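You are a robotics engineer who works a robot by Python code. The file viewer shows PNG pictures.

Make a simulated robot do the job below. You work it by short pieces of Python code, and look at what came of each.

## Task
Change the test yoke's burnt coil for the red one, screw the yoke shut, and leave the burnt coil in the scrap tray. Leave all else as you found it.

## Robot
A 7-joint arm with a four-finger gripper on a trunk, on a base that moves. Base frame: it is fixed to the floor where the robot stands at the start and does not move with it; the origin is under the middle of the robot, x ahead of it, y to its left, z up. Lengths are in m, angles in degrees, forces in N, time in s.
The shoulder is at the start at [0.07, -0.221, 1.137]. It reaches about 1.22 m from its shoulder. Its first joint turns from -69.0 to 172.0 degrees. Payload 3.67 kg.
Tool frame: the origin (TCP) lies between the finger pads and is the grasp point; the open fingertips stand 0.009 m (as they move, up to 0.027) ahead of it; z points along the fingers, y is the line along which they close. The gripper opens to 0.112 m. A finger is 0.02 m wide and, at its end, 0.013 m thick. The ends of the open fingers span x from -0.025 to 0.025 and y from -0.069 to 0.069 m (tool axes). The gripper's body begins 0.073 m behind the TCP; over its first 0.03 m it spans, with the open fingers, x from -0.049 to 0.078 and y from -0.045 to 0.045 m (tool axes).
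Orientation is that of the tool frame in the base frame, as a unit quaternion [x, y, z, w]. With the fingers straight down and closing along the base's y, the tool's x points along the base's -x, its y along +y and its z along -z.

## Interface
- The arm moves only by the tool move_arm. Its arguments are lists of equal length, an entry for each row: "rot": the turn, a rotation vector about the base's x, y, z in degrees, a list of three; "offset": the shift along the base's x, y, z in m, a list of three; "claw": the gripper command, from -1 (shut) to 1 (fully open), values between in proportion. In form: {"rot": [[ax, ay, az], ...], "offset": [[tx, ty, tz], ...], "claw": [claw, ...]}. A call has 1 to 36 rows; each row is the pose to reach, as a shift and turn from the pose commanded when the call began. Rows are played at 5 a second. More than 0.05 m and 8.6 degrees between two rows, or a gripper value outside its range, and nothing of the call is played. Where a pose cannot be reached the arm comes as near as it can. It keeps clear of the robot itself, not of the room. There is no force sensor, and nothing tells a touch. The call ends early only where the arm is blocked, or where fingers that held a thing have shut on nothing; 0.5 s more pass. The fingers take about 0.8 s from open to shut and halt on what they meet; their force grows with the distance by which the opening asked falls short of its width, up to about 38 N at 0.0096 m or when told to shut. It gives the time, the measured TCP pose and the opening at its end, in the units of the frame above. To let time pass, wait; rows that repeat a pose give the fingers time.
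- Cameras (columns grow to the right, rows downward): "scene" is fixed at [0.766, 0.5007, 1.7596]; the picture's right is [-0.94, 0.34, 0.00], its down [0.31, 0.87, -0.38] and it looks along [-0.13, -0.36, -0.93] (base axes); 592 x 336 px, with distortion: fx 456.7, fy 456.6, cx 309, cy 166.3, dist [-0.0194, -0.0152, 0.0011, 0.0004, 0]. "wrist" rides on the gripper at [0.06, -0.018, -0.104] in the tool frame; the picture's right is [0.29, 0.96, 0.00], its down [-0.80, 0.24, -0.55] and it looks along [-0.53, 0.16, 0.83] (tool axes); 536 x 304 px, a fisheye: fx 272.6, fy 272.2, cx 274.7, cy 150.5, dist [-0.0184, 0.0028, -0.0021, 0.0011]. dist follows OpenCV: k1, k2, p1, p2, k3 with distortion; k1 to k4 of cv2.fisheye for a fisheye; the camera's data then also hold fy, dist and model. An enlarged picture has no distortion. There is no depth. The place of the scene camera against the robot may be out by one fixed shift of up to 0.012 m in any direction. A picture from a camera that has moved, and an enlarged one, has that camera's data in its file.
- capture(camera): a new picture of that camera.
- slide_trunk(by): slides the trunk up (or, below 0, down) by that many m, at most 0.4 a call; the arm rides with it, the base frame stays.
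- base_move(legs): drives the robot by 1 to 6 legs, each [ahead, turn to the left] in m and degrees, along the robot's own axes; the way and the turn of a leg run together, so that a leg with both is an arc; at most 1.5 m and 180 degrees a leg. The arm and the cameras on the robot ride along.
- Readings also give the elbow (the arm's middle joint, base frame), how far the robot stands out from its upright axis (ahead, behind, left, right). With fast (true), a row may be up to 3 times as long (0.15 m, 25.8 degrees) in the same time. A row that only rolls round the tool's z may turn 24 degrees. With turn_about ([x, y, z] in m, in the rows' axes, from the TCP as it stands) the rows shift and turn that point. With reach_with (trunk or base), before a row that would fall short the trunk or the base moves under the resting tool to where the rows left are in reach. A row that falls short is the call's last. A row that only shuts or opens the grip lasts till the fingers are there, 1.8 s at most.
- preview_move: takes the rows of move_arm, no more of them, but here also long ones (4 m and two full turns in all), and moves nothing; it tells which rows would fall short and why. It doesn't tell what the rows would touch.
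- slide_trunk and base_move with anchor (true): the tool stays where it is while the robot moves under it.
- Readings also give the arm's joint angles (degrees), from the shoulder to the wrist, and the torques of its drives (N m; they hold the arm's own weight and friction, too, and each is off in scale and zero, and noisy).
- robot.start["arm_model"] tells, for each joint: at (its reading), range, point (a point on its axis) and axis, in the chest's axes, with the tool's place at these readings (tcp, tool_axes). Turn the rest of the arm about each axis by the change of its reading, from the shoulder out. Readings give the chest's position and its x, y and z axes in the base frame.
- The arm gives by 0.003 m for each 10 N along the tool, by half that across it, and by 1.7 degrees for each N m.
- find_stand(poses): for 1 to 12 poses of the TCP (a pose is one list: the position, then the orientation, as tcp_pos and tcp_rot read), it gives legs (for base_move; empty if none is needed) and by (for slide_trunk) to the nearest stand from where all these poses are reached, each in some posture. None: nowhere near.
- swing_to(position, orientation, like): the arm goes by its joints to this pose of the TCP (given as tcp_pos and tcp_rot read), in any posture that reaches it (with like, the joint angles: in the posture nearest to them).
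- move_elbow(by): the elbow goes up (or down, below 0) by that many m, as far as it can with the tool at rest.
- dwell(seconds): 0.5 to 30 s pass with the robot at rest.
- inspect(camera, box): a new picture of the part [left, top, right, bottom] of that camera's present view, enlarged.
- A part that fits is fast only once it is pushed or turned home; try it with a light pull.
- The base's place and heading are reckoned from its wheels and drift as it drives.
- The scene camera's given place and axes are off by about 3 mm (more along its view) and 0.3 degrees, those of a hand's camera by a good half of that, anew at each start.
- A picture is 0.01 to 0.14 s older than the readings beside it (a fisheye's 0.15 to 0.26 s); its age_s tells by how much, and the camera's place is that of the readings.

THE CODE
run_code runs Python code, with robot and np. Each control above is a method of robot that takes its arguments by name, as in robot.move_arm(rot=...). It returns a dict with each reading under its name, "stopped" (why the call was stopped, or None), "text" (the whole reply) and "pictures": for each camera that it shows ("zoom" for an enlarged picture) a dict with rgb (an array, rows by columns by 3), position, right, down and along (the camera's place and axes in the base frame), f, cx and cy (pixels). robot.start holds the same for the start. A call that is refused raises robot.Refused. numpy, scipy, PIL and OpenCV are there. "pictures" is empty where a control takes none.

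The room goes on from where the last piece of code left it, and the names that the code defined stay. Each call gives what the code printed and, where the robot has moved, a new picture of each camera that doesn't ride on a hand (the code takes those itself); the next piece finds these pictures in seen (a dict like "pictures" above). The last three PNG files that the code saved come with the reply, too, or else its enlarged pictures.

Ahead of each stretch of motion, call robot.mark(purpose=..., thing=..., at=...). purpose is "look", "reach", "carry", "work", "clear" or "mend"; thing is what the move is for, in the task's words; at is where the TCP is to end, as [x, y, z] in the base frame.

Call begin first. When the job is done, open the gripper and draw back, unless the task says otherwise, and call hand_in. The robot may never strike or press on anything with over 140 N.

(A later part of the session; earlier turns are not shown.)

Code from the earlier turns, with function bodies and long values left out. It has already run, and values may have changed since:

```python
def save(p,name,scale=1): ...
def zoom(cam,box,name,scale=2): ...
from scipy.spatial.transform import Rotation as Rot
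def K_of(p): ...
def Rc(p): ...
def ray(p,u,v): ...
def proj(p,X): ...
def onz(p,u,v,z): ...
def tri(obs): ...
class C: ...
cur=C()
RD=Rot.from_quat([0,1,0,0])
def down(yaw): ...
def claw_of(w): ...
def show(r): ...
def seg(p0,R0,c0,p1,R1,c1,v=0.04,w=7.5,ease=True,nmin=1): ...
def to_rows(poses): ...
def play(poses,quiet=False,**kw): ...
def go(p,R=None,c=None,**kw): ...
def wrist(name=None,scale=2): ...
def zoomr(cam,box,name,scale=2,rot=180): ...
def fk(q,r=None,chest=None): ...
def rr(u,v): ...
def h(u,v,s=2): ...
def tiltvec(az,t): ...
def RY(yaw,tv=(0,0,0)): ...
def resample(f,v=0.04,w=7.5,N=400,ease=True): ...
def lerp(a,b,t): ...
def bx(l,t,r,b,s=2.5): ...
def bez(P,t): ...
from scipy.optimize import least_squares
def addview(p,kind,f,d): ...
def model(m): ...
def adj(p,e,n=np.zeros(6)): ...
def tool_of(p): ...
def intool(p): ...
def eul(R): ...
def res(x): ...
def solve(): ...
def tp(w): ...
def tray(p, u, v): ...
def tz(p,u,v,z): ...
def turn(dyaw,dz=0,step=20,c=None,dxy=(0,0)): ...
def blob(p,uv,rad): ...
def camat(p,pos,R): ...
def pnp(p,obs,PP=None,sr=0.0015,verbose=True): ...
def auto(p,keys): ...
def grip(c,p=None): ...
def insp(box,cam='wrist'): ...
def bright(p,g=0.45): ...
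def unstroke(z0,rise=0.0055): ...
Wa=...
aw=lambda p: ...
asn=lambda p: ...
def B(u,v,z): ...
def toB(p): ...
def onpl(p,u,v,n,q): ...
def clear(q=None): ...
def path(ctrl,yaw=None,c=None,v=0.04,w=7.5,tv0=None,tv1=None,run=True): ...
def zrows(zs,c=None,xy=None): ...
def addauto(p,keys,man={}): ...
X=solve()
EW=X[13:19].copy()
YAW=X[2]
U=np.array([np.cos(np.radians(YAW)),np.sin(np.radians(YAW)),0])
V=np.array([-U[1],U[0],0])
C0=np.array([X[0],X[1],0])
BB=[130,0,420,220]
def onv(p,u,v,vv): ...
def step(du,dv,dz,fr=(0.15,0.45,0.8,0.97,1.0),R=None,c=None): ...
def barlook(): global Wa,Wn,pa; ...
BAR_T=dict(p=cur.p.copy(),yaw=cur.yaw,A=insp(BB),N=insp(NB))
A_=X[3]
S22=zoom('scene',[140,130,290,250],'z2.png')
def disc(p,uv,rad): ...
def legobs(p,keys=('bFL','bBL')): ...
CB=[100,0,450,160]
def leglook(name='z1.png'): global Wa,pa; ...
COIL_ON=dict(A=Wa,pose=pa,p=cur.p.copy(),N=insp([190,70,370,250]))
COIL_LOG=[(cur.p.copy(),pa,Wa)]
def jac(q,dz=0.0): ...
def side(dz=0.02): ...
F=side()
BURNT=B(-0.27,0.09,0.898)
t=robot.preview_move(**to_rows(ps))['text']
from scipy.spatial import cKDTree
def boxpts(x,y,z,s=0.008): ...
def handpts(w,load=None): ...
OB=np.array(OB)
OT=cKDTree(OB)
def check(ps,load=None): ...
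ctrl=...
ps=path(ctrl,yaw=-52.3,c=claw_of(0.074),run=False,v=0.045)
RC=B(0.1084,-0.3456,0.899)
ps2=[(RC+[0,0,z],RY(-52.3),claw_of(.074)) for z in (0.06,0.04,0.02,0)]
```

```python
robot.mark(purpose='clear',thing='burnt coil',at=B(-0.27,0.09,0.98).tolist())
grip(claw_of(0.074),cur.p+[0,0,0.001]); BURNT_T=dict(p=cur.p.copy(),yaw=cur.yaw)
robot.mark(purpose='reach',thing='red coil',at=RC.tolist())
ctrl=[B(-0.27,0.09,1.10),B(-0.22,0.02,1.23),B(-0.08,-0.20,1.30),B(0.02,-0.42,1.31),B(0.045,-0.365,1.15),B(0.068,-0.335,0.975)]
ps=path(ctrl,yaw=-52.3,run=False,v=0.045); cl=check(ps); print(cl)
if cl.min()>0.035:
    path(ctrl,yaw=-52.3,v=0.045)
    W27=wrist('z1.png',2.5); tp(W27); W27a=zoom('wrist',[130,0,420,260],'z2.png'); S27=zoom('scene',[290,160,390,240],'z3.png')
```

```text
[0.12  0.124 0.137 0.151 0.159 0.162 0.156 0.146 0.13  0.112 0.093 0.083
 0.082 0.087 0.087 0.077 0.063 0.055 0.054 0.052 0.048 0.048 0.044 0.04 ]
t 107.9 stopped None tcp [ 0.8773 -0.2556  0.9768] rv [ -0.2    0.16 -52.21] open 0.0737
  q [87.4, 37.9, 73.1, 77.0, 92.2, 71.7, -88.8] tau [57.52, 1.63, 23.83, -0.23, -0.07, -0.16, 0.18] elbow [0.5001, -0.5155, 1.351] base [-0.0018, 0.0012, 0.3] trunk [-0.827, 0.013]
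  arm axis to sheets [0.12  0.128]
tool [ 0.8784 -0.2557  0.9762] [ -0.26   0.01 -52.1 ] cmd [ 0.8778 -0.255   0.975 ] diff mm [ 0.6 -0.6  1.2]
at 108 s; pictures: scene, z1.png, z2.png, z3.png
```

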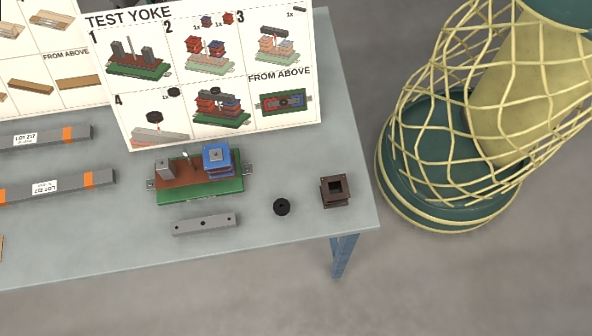

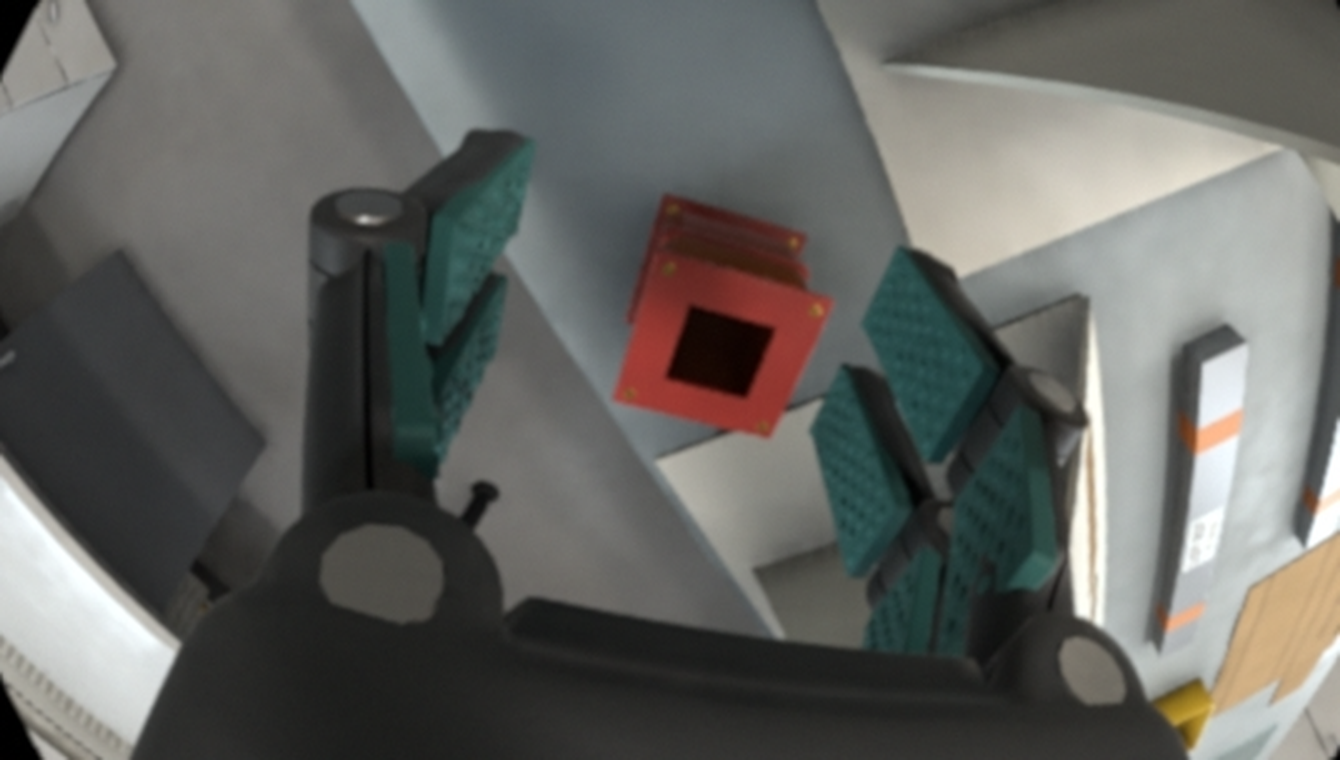

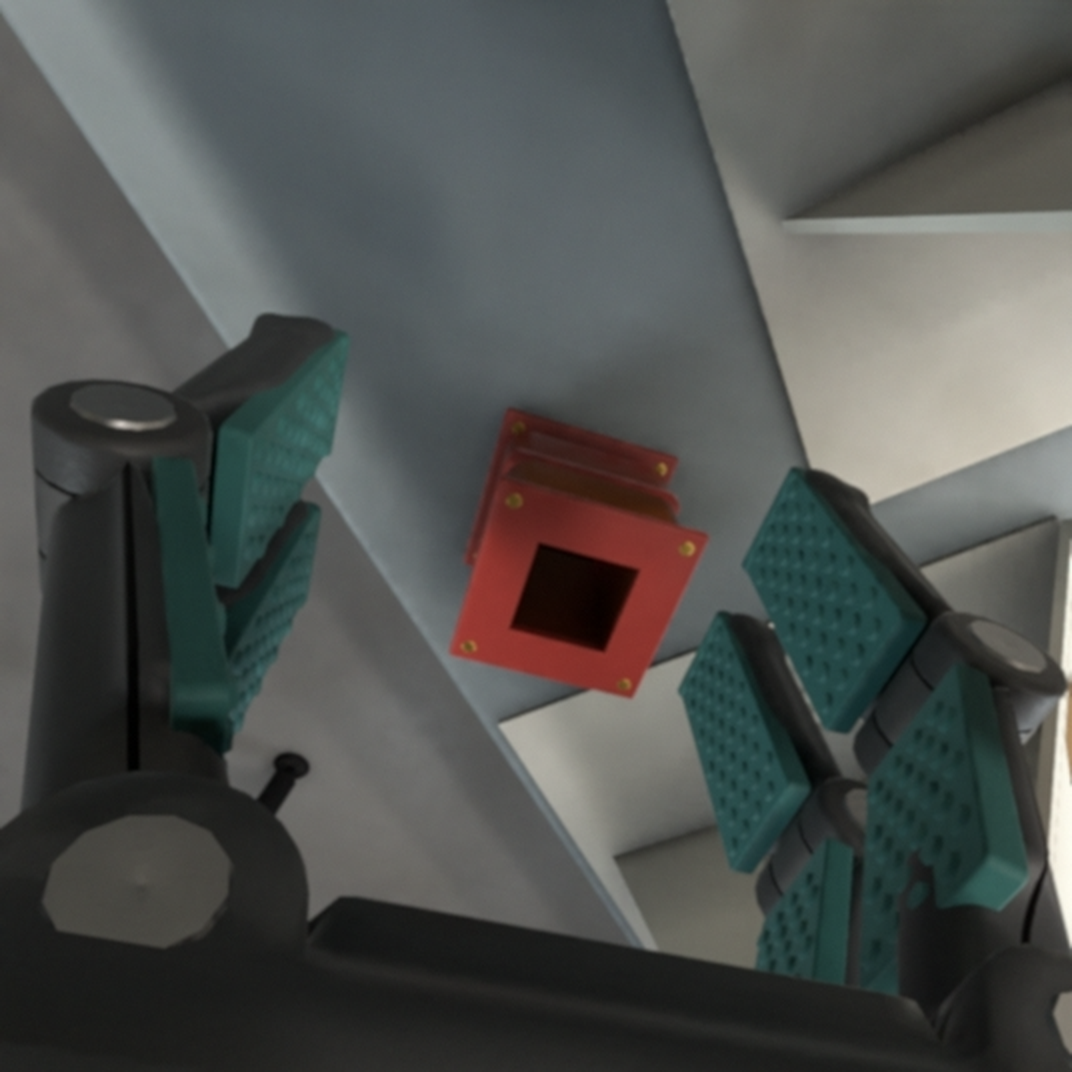

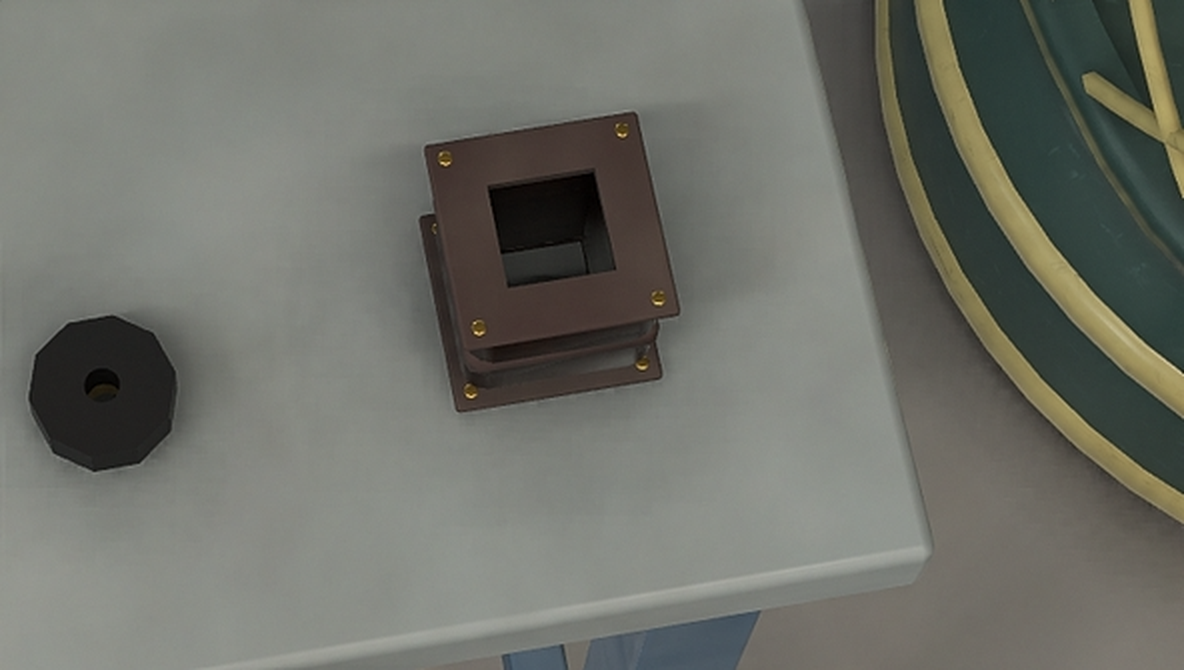

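```python
s_=X[8]; HC=X[6]-X[7]
# coil rivets in a frame like the tool's (z down, x toward the camera), origin at the centre of the top rivets
CM=dict(nl=[s_,-s_,0],nr=[s_,s_,0],fl=[-s_,-s_,0],fr=[-s_,s_,0],bl=[s_,-s_,HC],br=[s_,s_,HC])
def coilfit(p,guess,sr=0.05):
    q=adj(intool(p),EW); ks=list(guess); o=[]
    for k in ks:
        b=blob(p,h(*guess[k]),7 if k[0]!='b' else 5); o.append(b if b is not None and np.hypot(*(np.array(b)-h(*guess[k])))<1.2 else h(*guess[k]))
    f=lambda x:np.r_[((proj(q,x[:3]+Rot.from_rotvec(x[3:]).apply([CM[k] for k in ks]))-o)/0.3).ravel(),x[3:5]/sr]
    s=least_squares(f,np.array([0,0,0.02,0,0,0]),x_scale=0.001); print('coil in tool mm',(s.x[:3]*1000).round(2),'deg',np.degrees(s.x[3:]).round(2),'rms',(0.3*np.sqrt(np.mean(s.fun[:-2]**2))).round(2)); return s.x
cx=coilfit(W27a,dict(nl=(514,501),nr=(687,549),fl=(468,647),fr=(624,685),bl=(518,427),br=(662,469)),sr=0.003)
p,R=tool_of(W27a); p=(p+cur.p+np.array(cur.r['tcp_pos']))/3; RCT=p+R.apply(cx[:3]); print(RCT,toB(RCT))
cb=coilfit(COIL_ON['A'],dict(nl=(446,628),nr=(699,697),fl=(400,831),fr=(609,877),bl=(472,543),br=(653,597)))
c27=camat(W27a,p,R)
print('foot',toB(onz(c27,*h(498,723),0.863)),'sheet BR',toB(onz(c27,*h(1056,519),0.863)),'fin',toB(onz(c27,*h(782,226),0.863)))
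RC=RCT-[0,0,0.0145]
ctrl=[RC+B(-0.022,0.016,0.05)-C0,RC+B(-0.012,0.011,0.022)-C0,RC]
ps=path(ctrl,yaw=-52.3-np.degrees(cx[5]),c=claw_of(0.068),run=False,v=0.016); print(np.c_[np.array([R.inv().apply(p[0]-RC) for p in ps]),check(ps)])
```

```text
coil in tool mm [-35.18  20.6   62.65] deg [-0.18 -0.02  0.04] rms 0.18
[ 0.9155 -0.2707  0.9133] [ 0.1078 -0.3441  0.9133]
coil in tool mm [  1.29  -0.06 -14.89] deg [-0.13 -0.14 -0.14] rms 0.16
foot [ 0.1733 -0.4011  0.863 ] sheet BR [ 0.1741 -0.2106  0.863 ] fin [ 0.0598 -0.2638  0.863 ]
[[ 0.0343 -0.018  -0.0723  0.039 ]
 [ 0.0312 -0.0131 -0.0633  0.034 ]
 [ 0.0266 -0.0079 -0.0508  0.028 ]
 [ 0.0214 -0.0042 -0.0381  0.023 ]
 [ 0.0154 -0.0017 -0.0253  0.022 ]
 [ 0.0085 -0.0004 -0.0128  0.018 ]
 [ 0.0027 -0.     -0.0038  0.018 ]
 [ 0.      0.      0.      0.02  ]]
at 108 s; pictures: none, as the robot has not moved
```

```python
path(ctrl,yaw=-52.3-np.degrees(cx[5]),c=claw_of(0.068),v=0.016)
W28=zoom('wrist',CB,'z1.png'); tp(W28); side()
def coilauto(p,x0):
    q=adj(intool(p),EW); g={}
    for k in CM:
        uv=proj(q,x0[:3]+Rot.from_rotvec(x0[3:]).apply(CM[k]))[0]; b=blob(p,uv,9 if k[0]!='b' else 6)
        if b: g[k]=(b[0]*2+0.5,b[1]*2+0.5)
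    print({k:np.round(v).tolist() for k,v in g.items()}); return coilfit(p,g)
cx2=coilauto(W28,np.array([0,0,-0.0145,0,0,0]))
```

```text
t 109.9 stopped None tcp [ 0.9164 -0.2712  0.8985] rv [ -0.15   0.05 -52.21] open 0.0677
  q [81.8, 32.7, 72.6, 64.2, 93.2, 67.5, -95.9] tau [60.91, 3.02, 20.75, -0.56, 0.1, -0.21, 0.12] elbow [0.5189, -0.4729, 1.3026] base [-0.0018, 0.0012, 0.3] trunk [-0.827, 0.013]
  arm axis to sheets [0.107 0.066]
tool [ 0.9163 -0.2723  0.8983] [ -0.13   0.12 -52.18] cmd [ 0.9155 -0.2707  0.8988] diff mm [ 0.8 -1.6 -0.4]
side force on tool (u,v) [-0.1 -0.2]
{'nl': [435.0, 635.0], 'nr': [686.0, 705.0], 'fl': [390.0, 834.0], 'fr': [598.0, 879.0], 'bl': [464.0, 548.0], 'br': [644.0, 602.0]}
coil in tool mm [ -0.59  -1.7  -14.68] deg [-0.15  0.43  0.02] rms 0.13
at 110 s; pictures: scene, z1.png
```

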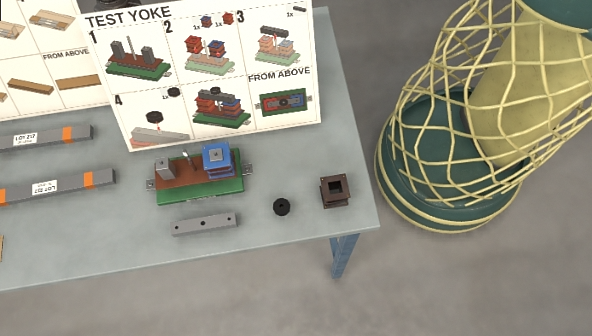

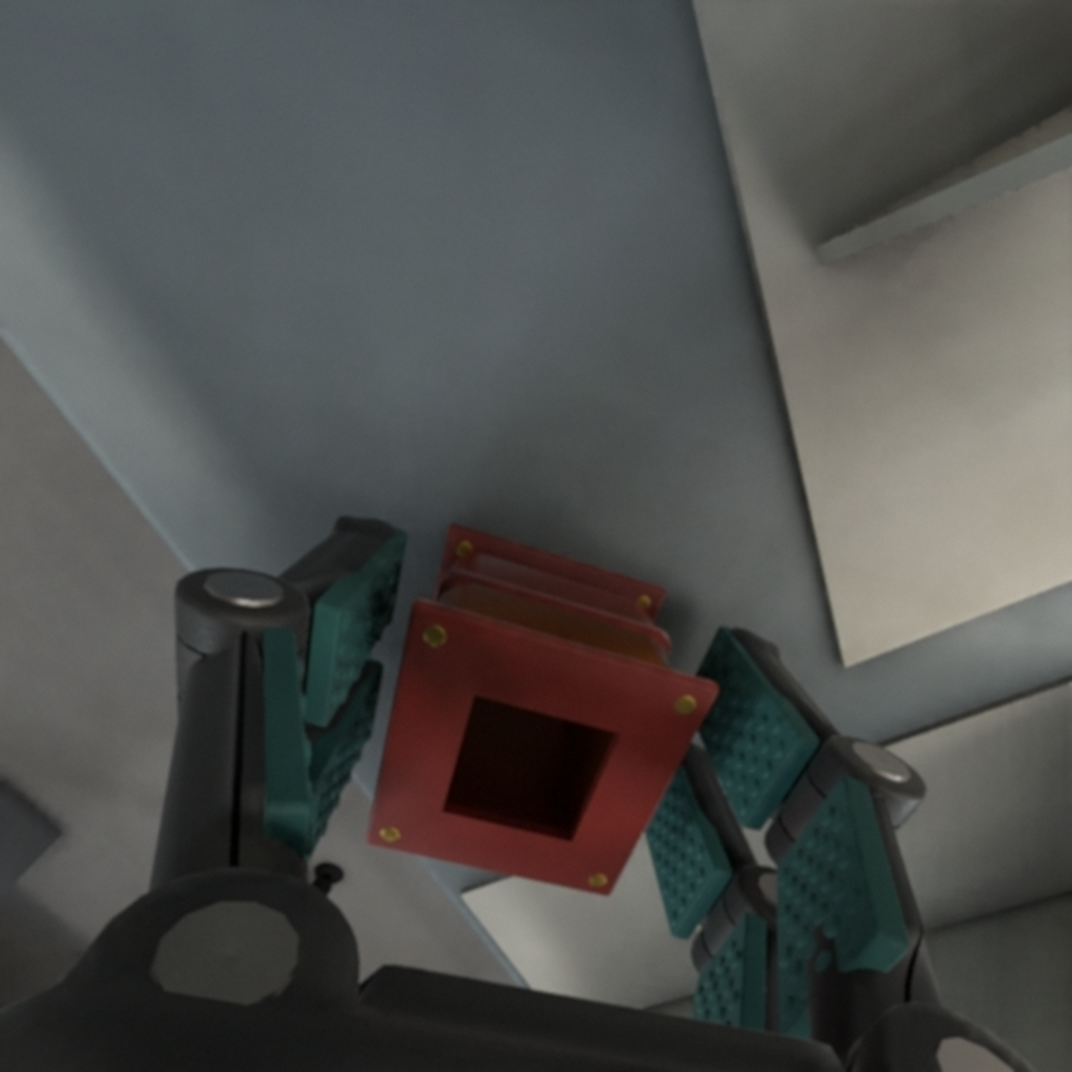

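```python
pp=cur.p+cur.R.apply([0,-0.0016,0])
play([(pp,cur.R,claw_of(0.06)),(pp,cur.R,-1),(pp,cur.R,-1)])
W29=zoom('wrist',CB,'z1.png'); cx3=coilauto(W29,np.array([0,0,-0.0145,0,0,0]))
LOAD=boxpts((-.027,.027),(-.026,.026),(-.015,.038))
LEGP=B(A_-0.0006,0,1.018)
ctrl=[B(0.085,-0.33,0.97),B(0.02,-0.36,1.05),B(0.02,-0.41,1.30),B(0.04,-0.25,1.36),B(A_,-0.02,1.25),LEGP+[0,0,0.10],LEGP]
ps=path(ctrl,yaw=YAW,run=False,v=0.042)
print(np.c_[np.array([toB(p[0]) for p in ps]),check(ps,LOAD)]); print(robot.preview_move(**to_rows(ps))['text'])
```

```text
t 110.9 stopped None tcp [ 0.9142 -0.2723  0.8996] rv [ -0.15   0.05 -52.21] open 0.05
  q [81.9, 33.0, 72.6, 64.6, 93.1, 67.5, -95.7] tau [60.5, 3.66, 21.41, -1.27, 0.31, 0.23, 0.01] elbow [0.518, -0.4752, 1.3028] base [-0.0018, 0.0012, 0.3] trunk [-0.827, 0.013]
{'nl': [445.0, 633.0], 'nr': [696.0, 703.0], 'fl': [398.0, 832.0], 'fr': [606.0, 878.0], 'bl': [472.0, 546.0], 'br': [652.0, 599.0]}
coil in tool mm [  0.24  -0.26 -14.71] deg [-0.22  0.56 -0.12] rms 0.25
[[ 0.1024 -0.3432  0.9113  0.019 ]
 [ 0.0914 -0.342   0.9395  0.021 ]
 [ 0.0775 -0.3441  0.9775  0.034 ]
 [ 0.0657 -0.3465  1.0163  0.042 ]
 [ 0.0561 -0.347   1.0556  0.052 ]
 [ 0.0484 -0.3443  1.0953  0.05  ]
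 [ 0.0426 -0.3367  1.1347  0.046 ]
 [ 0.0388 -0.3225  1.1724  0.041 ]
 [ 0.0368 -0.3     1.2058  0.043 ]
 [ 0.0368 -0.2686  1.2312  0.052 ]
 [ 0.0383 -0.2307  1.245   0.07  ]
 [ 0.0405 -0.1904  1.2469  0.078 ]
 [ 0.043  -0.1509  1.2387  0.082 ]
 [ 0.0453 -0.1139  1.2224  0.095 ]
 [ 0.0474 -0.0806  1.1995  0.11  ]
 [ 0.0491 -0.0518  1.1711  0.124 ]
 [ 0.0503 -0.0286  1.138   0.132 ]
 [ 0.0511 -0.012   1.101   0.13  ]
 [ 0.0515 -0.0027  1.0617  0.119 ]
 [ 0.0515 -0.0002  1.0314  0.106 ]
 [ 0.0515  0.      1.018   0.099 ]]
every row is in reach
at 111 s; pictures: scene, z1.png
```

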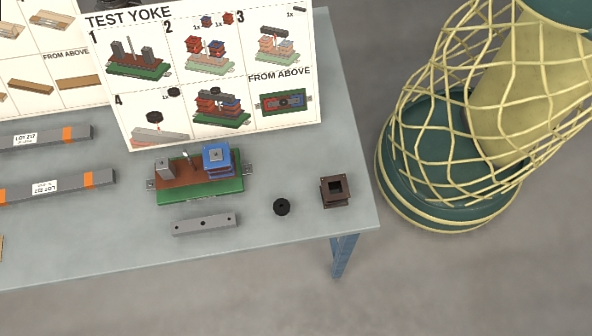

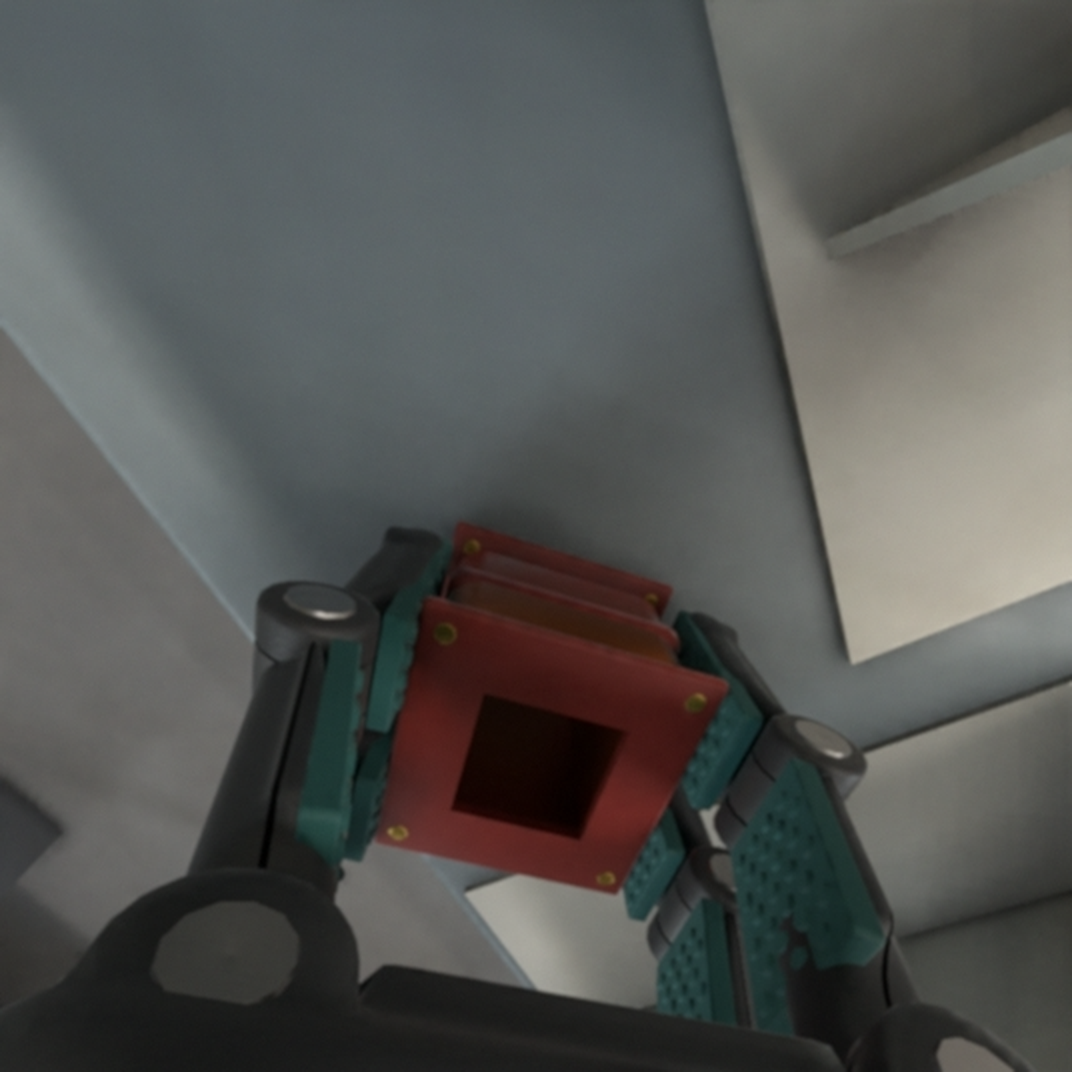

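```python
robot.mark(purpose='carry',thing='red coil',at=B(A_,0,0.9415).tolist())
ps+=[(LEGP+[0,0,dz],ps[-1][1],-1) for dz in (-0.008,-0.011,-0.012)]
r=play(ps); cur.yaw=YAW
leglook('z1.png'); cx4=coilauto(Wa,cx3); side()
S30=zoom('scene',[140,135,210,190],'z2.png')
def coilB(pa,cx):
    Rq=pa[1]*Rot.from_rotvec(cx[3:]); top=pa[0]+pa[1].apply(cx[:3]); bot=top+Rq.apply([0,0,0.052])
    print('coil top',(toB(top)*1000).round(2),'bottom',(toB(bot)*1000).round(2),'yaw',((Rq*RD.inv()).as_euler('xyz',degrees=True)-[0,0,YAW]).round(2)); return toB(top),toB(bot)
coilB(pa,cx4); print('burnt one was'); coilB(COIL_ON['pose'],cb)
```

```text
t 116.0 stopped None tcp [0.9183 0.0784 1.007 ] rv [ 0.22  0.13 -9.98] open 0.05
  q [86.7, 7.6, 76.1, 57.6, 95.2, 76.0, -120.3] tau [67.66, -0.63, 23.03, -1.32, 0.08, -0.29, 0.08] elbow [0.5895, -0.2556, 1.342] base [-0.0018, 0.0012, 0.3] trunk [-0.827, 0.013]
tool [0.9186 0.0779 1.0059] [ 0.31  0.04 -9.92] cmd [0.9181 0.0779 1.006 ] diff mm [ 0.5 -0.1 -0.1]
pnp [0.9195 0.0782 1.008 ] [ 0.31  0.06 -9.94] minus cmd mm [1.5 0.3 2. ] rms px 0.12 ['bFL', 'bBL', 'stud']
tool B [0.0529 0.0005 1.008 ]
{'nl': [445.0, 633.0], 'nr': [695.0, 703.0], 'fl': [399.0, 833.0], 'fr': [606.0, 878.0], 'bl': [473.0, 548.0], 'br': [651.0, 600.0]}
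coil in tool mm [  0.07  -0.1  -14.36] deg [-0.21  0.38 -0.15] rms 0.23
side force on tool (u,v) [-0.3 -0.5]
coil top [  52.85    0.33 1022.39] bottom [ 52.45   0.81 970.4 ] yaw [ 0.52  0.44 -0.07]
burnt one was
coil top [ 52.16   0.04 956.23] bottom [ 52.02   0.03 904.23] yaw [-0.02  0.15  0.08]
at 116 s; pictures: scene, z1.png, z2.png
```

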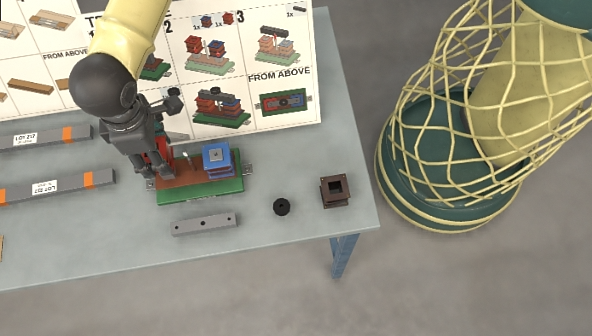

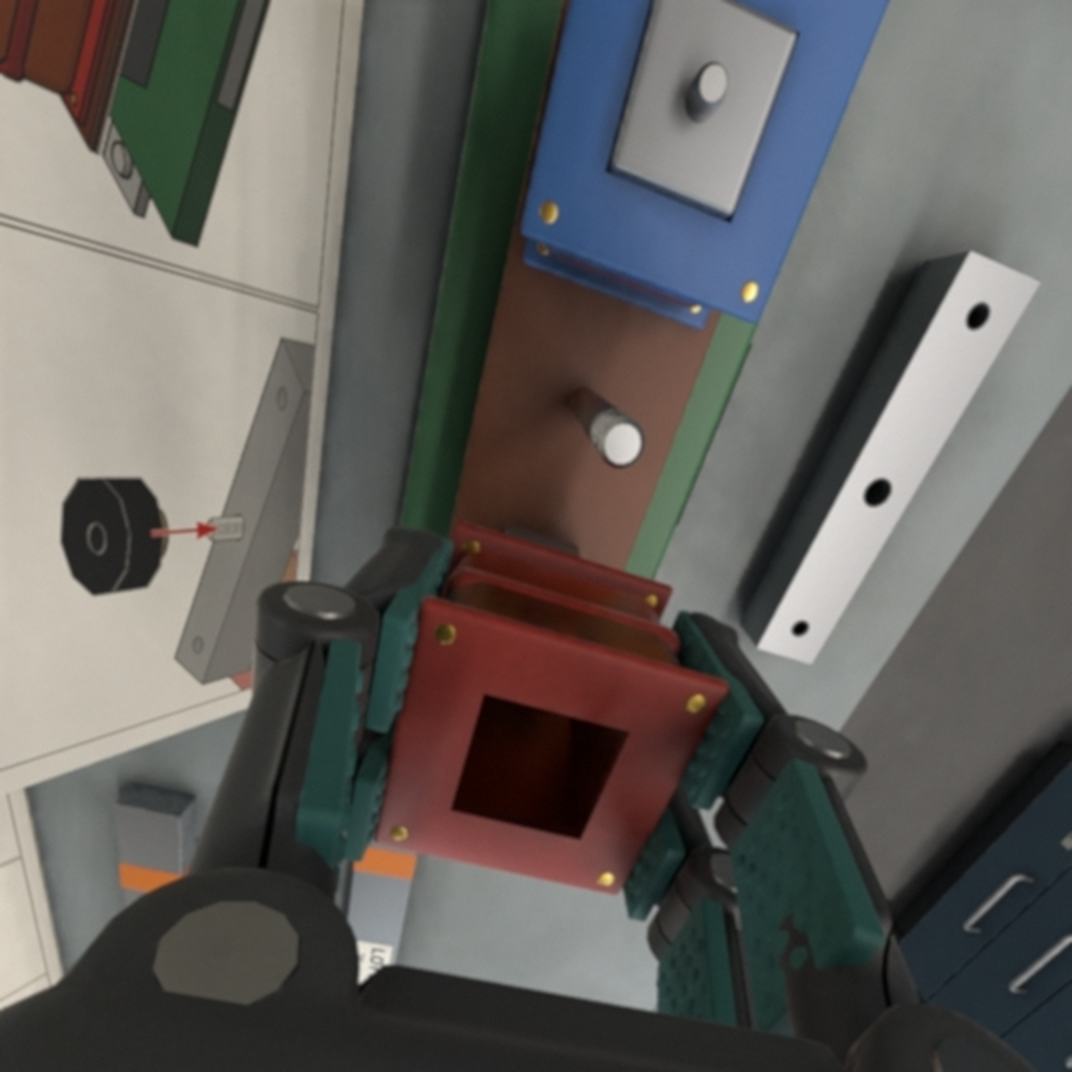

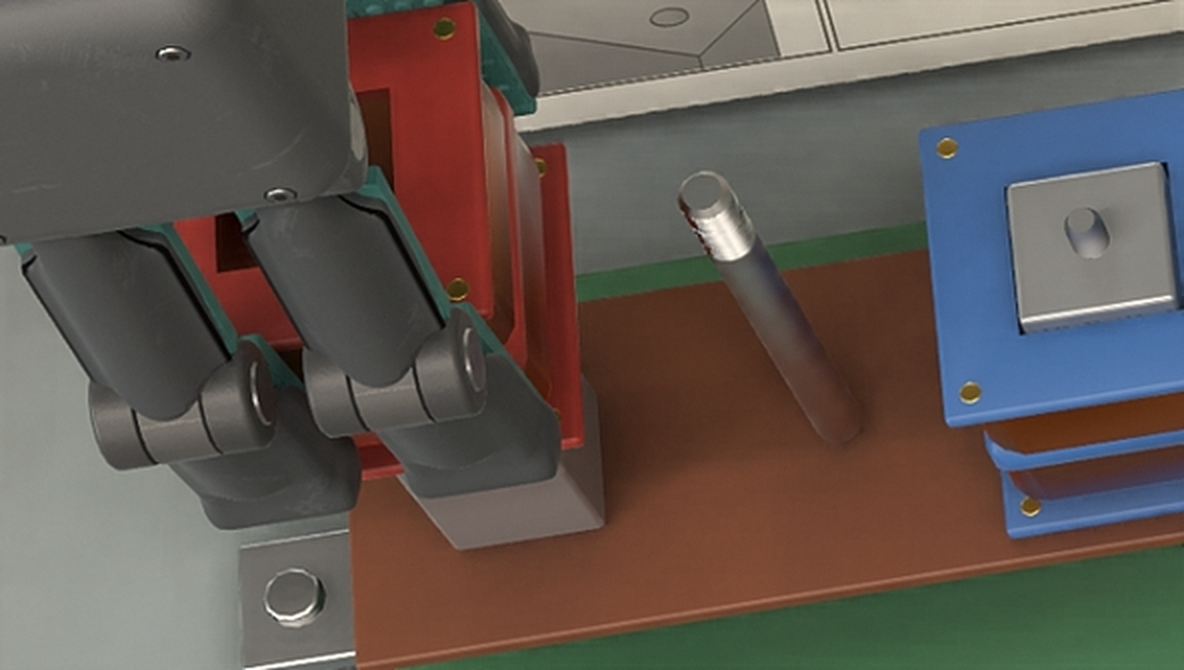

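```python
Rn=Rot.from_euler('xyz',[-0.3,-0.3,0.1],degrees=True)*cur.R
sh=Rn.apply([0,0,0.0376])-cur.R.apply([0,0,0.0376]); print(sh@U*1000,sh@V*1000)
step(-0.4-sh@U*1000,-0.75-sh@V*1000,-7,fr=(0.4,0.85,1.0,1.0),R=Rn)
leglook('z1.png'); side(); ct,cbo=coilB(pa,cx4)
```

```text
0.22755185522921123 -0.16042583462096804
t 117.1 stopped None tcp [0.9186 0.0766 1.0002] rv [-0.31 -0.37 -9.52] open 0.05
  q [86.4, 7.4, 75.6, 57.5, 94.6, 75.7, -120.5] tau [68.14, -0.2, 23.34, -1.13, -0.02, -0.2, 0.08] elbow [0.5894, -0.2529, 1.3368] base [-0.0018, 0.0012, 0.3] trunk [-0.827, 0.013]
tool [0.9183 0.0771 0.9989] [-0.26 -0.38 -9.37] cmd [0.9174 0.0775 0.999 ] diff mm [ 1.  -0.4 -0.1]
pnp [0.9193 0.077  1.    ] [-0.26 -0.37 -9.39] minus cmd mm [ 1.9 -0.5  1. ] rms px 0.09 ['bFL', 'bBL', 'stud']
tool B [ 0.0528 -0.0007  1.    ]
side force on tool (u,v) [-0.5  0. ]
coil top [  52.68   -0.76 1014.37] bottom [ 52.67  -0.81 962.37] yaw [-0.05  0.01  0.47]
at 117 s; pictures: scene, z1.png
```

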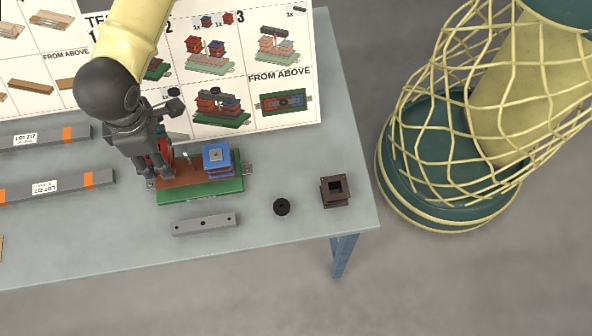

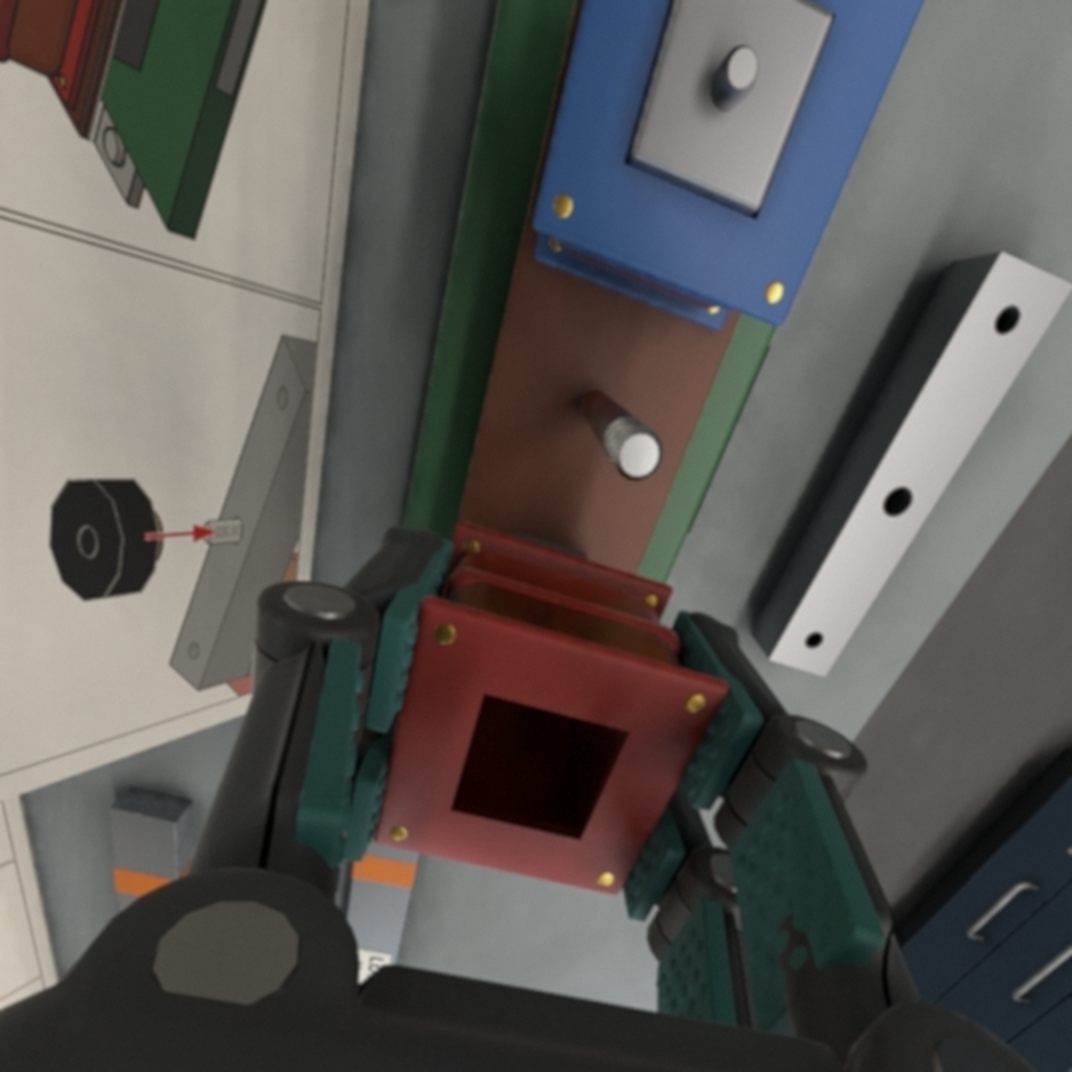

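```python
step(-0.6,0.7,-8,fr=(0.05,0.25,0.55,0.85,1.0,1.0),R=Rot.from_euler('z',-0.2,degrees=True)*cur.R)
leglook('z1.png'); F=side(); ct,cbo=coilB(pa,cx4)
```

```text
t 118.4 stopped None tcp [0.9175 0.0773 0.9905] rv [-0.43 -0.38 -9.98] open 0.05
  q [86.0, 7.3, 75.4, 57.3, 94.4, 75.2, -120.1] tau [65.91, -1.62, 22.36, -0.51, 0.52, 0.13, 0.09] elbow [0.5895, -0.2526, 1.3338] base [-0.0018, 0.0012, 0.3] trunk [-0.827, 0.013]
tool [0.9172 0.0782 0.9914] [-0.29 -0.38 -9.92] cmd [0.9169 0.0783 0.991 ] diff mm [ 0.3 -0.1  0.4]
pnp [0.9181 0.0778 0.991 ] [-0.29 -0.38 -9.92] minus cmd mm [ 1.3 -0.5  0. ] rms px 0.04 ['bFL', 'bBL', 'stud']
tool B [ 0.0516 -0.0002  0.991 ]
side force on tool (u,v) [2.2 0.1]
coil top [  51.44   -0.2  1005.37] bottom [ 51.44  -0.27 953.37] yaw [-0.08  0.   -0.06]
at 118 s; pictures: scene, z1.png
```

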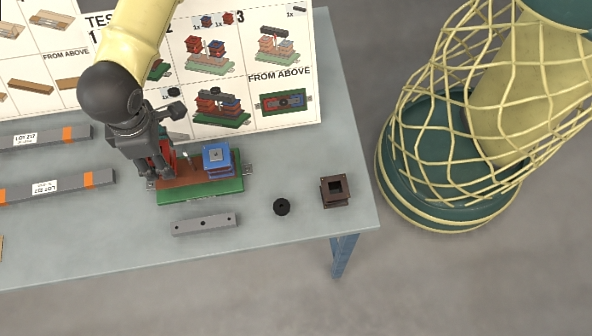

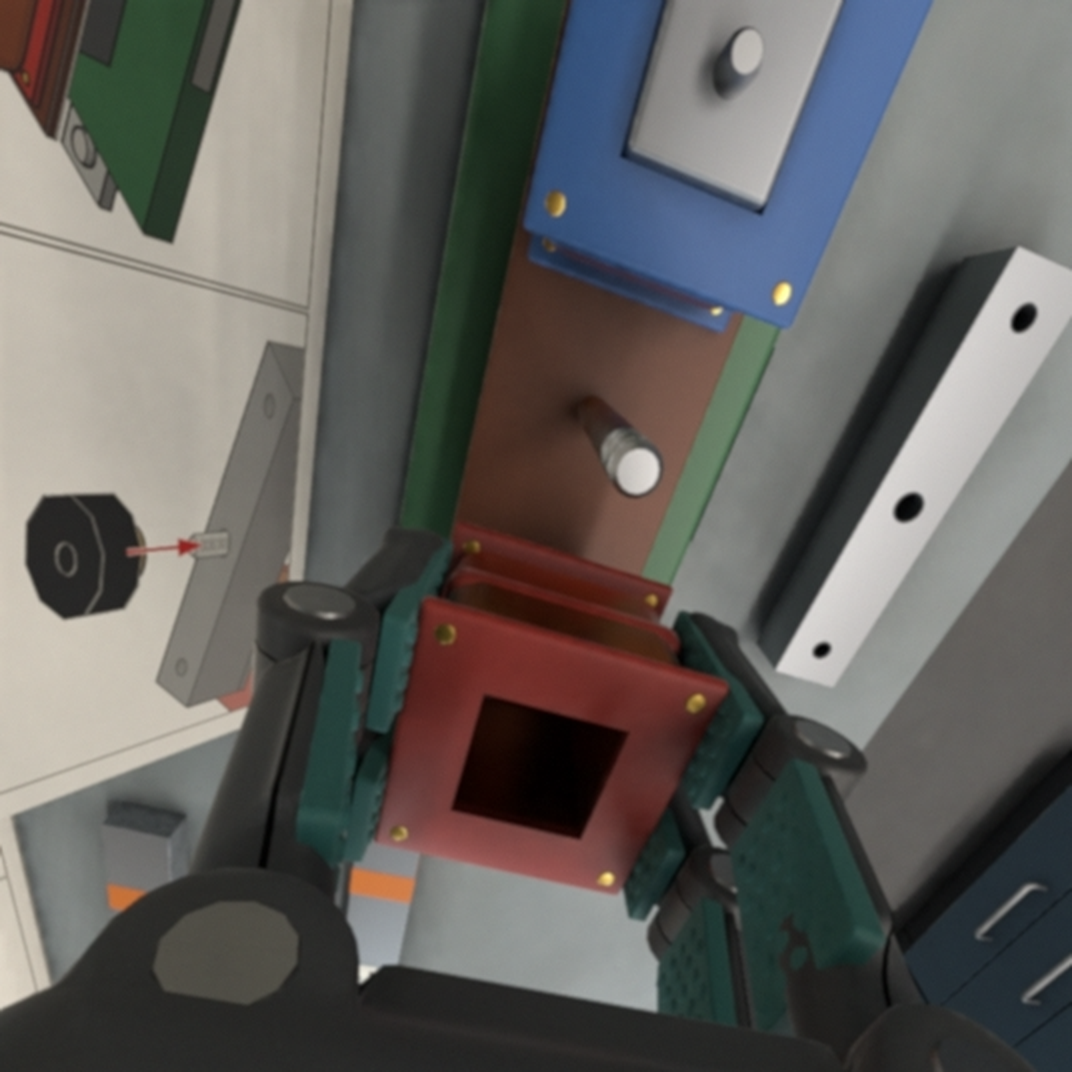

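```python
step(0.8,0.2,-25,fr=(0.08,0.28,0.52,0.76,0.95,1.0))
leglook('z1.png'); F=side(); ct,cbo=coilB(pa,cx4)
if pa[0][2]-cur.p[2]<0.004 and cur.r['joint torques'][0]>58:
    step(0.15*F[0],0.15*F[1],-26.5,fr=(0.08,0.28,0.52,0.74,0.9,0.97,1.0))
    leglook('z2.png'); F=side(); cx5=coilauto(Wa,cx4); ct,cbo=coilB(pa,cx5)
```

```text
t 119.8 stopped None tcp [0.9175 0.0785 0.9659] rv [-0.32 -0.26 -9.87] open 0.05
  q [84.5, 6.6, 74.8, 55.8, 93.9, 73.9, -120.6] tau [65.62, -2.79, 21.49, -0.52, 0.58, 0.11, 0.04] elbow [0.5867, -0.2473, 1.3189] base [-0.0018, 0.0012, 0.3] trunk [-0.827, 0.013]
tool [0.9176 0.0782 0.9677] [-0.3  -0.3  -9.82] cmd [0.9177 0.0783 0.966 ] diff mm [-0.1 -0.2  1.7]
pnp [0.9183 0.0778 0.9679] [-0.31 -0.3  -9.86] minus cmd mm [ 0.6 -0.5  1.9] rms px 0.15 ['bFL', 'bBL', 'stud']
tool B [ 0.0517 -0.0001  0.9679]
side force on tool (u,v) [ 2.4 -0.2]
coil top [ 51.57  -0.1  982.21] bottom [ 51.5   -0.19 930.21] yaw [-0.1   0.08  0.  ]
t 121.5 stopped None tcp [0.9184 0.0788 0.9428] rv [-0.08 -0.35 -9.87] open 0.05
  q [82.9, 5.9, 74.4, 54.0, 93.6, 72.6, -121.4] tau [63.55, -1.55, 19.48, -1.16, 0.21, 0.05, 0.08] elbow [0.5869, -0.238, 1.3055] base [-0.0018, 0.0012, 0.3] trunk [-0.827, 0.013]
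tool [0.9192 0.0781 0.943 ] [-0.17 -0.23 -9.92] cmd [0.9181 0.0782 0.9395] diff mm [ 1.1 -0.1  3.5]
pnp [0.9194 0.0783 0.9422] [-0.21 -0.23 -9.95] minus cmd mm [1.4 0.1 2.7] rms px 0.16 ['bFL', 'bBL', 'stud']
tool B [0.0528 0.0006 0.9422]
side force on tool (u,v) [0.9 0.4]
{'nl': [445.0, 633.0], 'nr': [695.0, 703.0], 'fl': [399.0, 833.0], 'fr': [606.0, 878.0], 'bl': [472.0, 549.0], 'br': [647.0, 604.0]}
coil in tool mm [ -0.2   -0.07 -13.95] deg [ 0.01 -0.18  0.11] rms 0.31
coil top [ 52.93   0.58 956.16] bottom [ 53.3    0.37 904.16] yaw [-0.22 -0.42 -0.34]
at 121 s; pictures: scene, z1.png, z2.png
```

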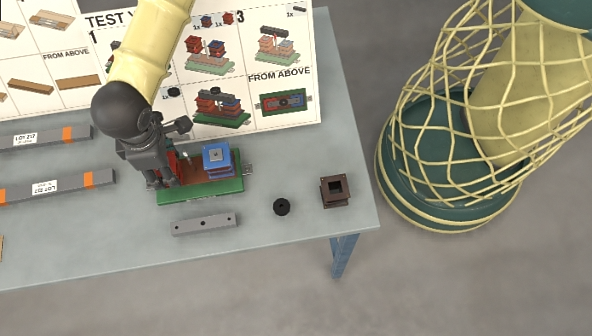

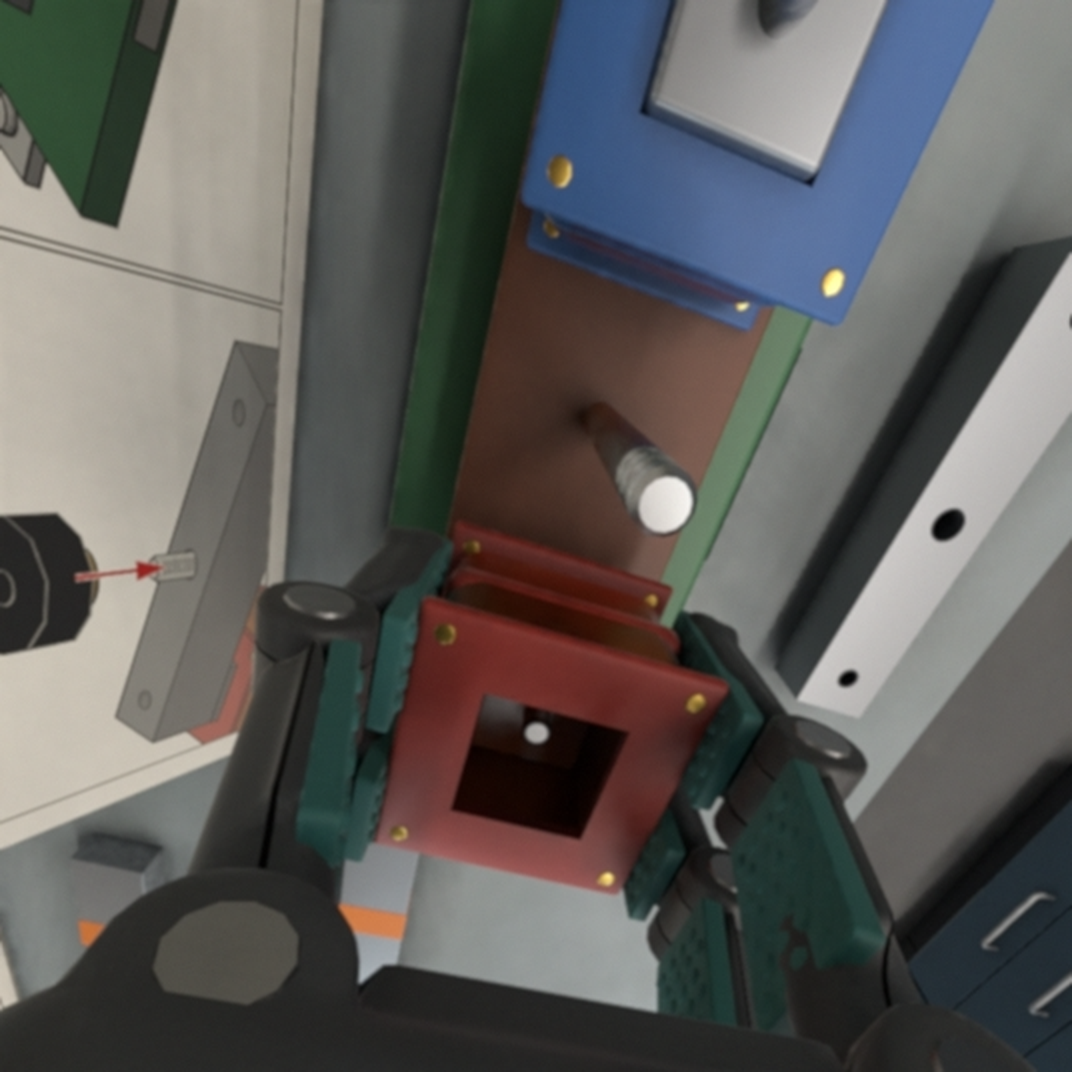

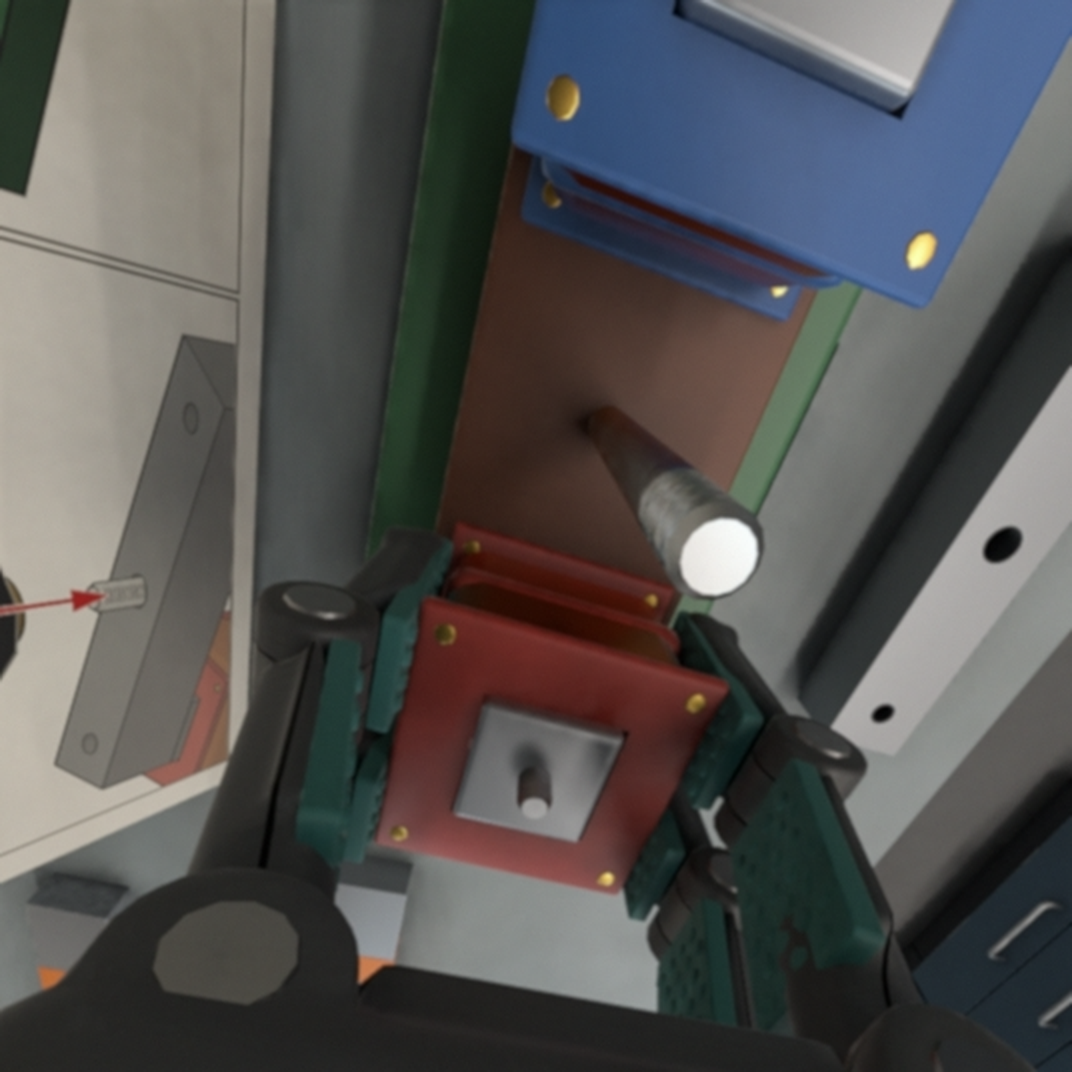

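```python
robot.mark(purpose='work',thing='red coil (press home)',at=B(A_,0,0.9415).tolist())
z=cur.p[2]; zrows([z-0.0025,z-0.0035])
leglook('z2.png'); ct,cbo=coilB(pa,cx4)
robot.mark(purpose='clear',thing='red coil',at=B(A_,0,1.02).tolist())
grip(claw_of(0.072),[cur.p[0],cur.p[1],0.942])
hb=np.array([onz(asn(S22),*h(*uv),0.8865) for uv in ((671.5,495),(525.5,519),(378.5,543))]); print(toB(hb))
BT=hb.mean(0); byaw=np.degrees(np.arctan2(*(hb[2]-hb[0])[[1,0]])); print(BT,byaw,BAR_T['p'])
BT[2]=0.889
robot.mark(purpose='reach',thing="test yoke's top bar",at=BT.tolist())
ctrl=[B(A_,0,1.03),B(A_,0.0,1.06),BT+[0,0,0.19],BT+[0,0,0.12],BT+[0,0,0.03]]
ps=path(ctrl,yaw=byaw,run=False); n=len(ps)
ps=[(p,R,float(lerp(claw_of(0.072),claw_of(0.046),np.clip((i-3)/(n-5),0,1)))) for i,(p,R,c) in enumerate(ps)]
ps+=[(BT+[0,0,dz],ps[-1][1],claw_of(w)) for dz,w in ((0.017,.046),(0.006,.042),(0.001,.038),(0,.038))]
print(np.array([toB(p[0]) for p in ps]))
play(ps); cur.yaw=byaw; print(clear())
W31=zoom('wrist',BB,'z1.png'); tp(W31)
```

```text
t 122.0 stopped None tcp [0.9184 0.0787 0.9428] rv [-0.09 -0.24 -9.87] open 0.05
  q [82.8, 5.8, 74.5, 53.6, 93.7, 72.8, -121.7] tau [54.3, -3.22, 14.69, -0.01, 0.51, 0.35, 0.09] elbow [0.5851, -0.2385, 1.303] base [-0.0018, 0.0012, 0.3] trunk [-0.827, 0.013]
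tool [0.9184 0.0779 0.941 ] [-0.03 -0.04 -9.91] cmd [0.9181 0.0782 0.936 ] diff mm [ 0.3 -0.3  5. ]
pnp [0.9189 0.0784 0.9418] [-0.1  -0.06 -9.96] minus cmd mm [0.8 0.1 5.8] rms px 0.24 ['bFL', 'bBL', 'stud']
tool B [0.0522 0.0006 0.9418]
coil top [ 52.15   0.49 956.18] bottom [ 51.86   0.6  904.18] yaw [ 0.11  0.32 -0.1 ]
[[-0.0544  0.1098  0.8865]
 [-0.0022  0.1097  0.8865]
 [ 0.0499  0.1095  0.8865]]
[0.8836 0.1951 0.8865] -9.871460957785322 [0.8859 0.1951 0.8875]
[[ 0.0515  0.0003  0.9539]
 [ 0.0512  0.0011  0.9809]
 [ 0.0476  0.0088  1.0156]
 [ 0.0366  0.0313  1.0404]
 [ 0.021   0.0628  1.0439]
 [ 0.0076  0.0898  1.0253]
 [ 0.0005  0.1041  0.9934]
 [-0.0019  0.1089  0.9579]
 [-0.0022  0.1096  0.9309]
 [-0.0022  0.1096  0.919 ]
 [-0.0022  0.1096  0.906 ]
 [-0.0022  0.1096  0.895 ]
 [-0.0022  0.1096  0.89  ]
 [-0.0022  0.1096  0.889 ]]
t 126.2 stopped None tcp [0.884  0.1948 0.8899] rv [  0.21   0.25 -10.1 ] open 0.0375
  q [78.0, -5.4, 74.3, 44.5, 92.2, 71.3, -118.9] tau [63.13, -4.38, 16.28, -0.41, 0.01, -0.32, 0.09] elbow [0.572, -0.1387, 1.2642] base [-0.0018, 0.0012, 0.3] trunk [-0.827, 0.013]
[0.109 0.39 ]
tool [0.8838 0.194  0.8894] [  0.13   0.27 -10.01] cmd [0.8836 0.1951 0.889 ] diff mm [ 0.2 -1.1  0.4]
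at 126 s; pictures: scene, z2.png, z1.png
```

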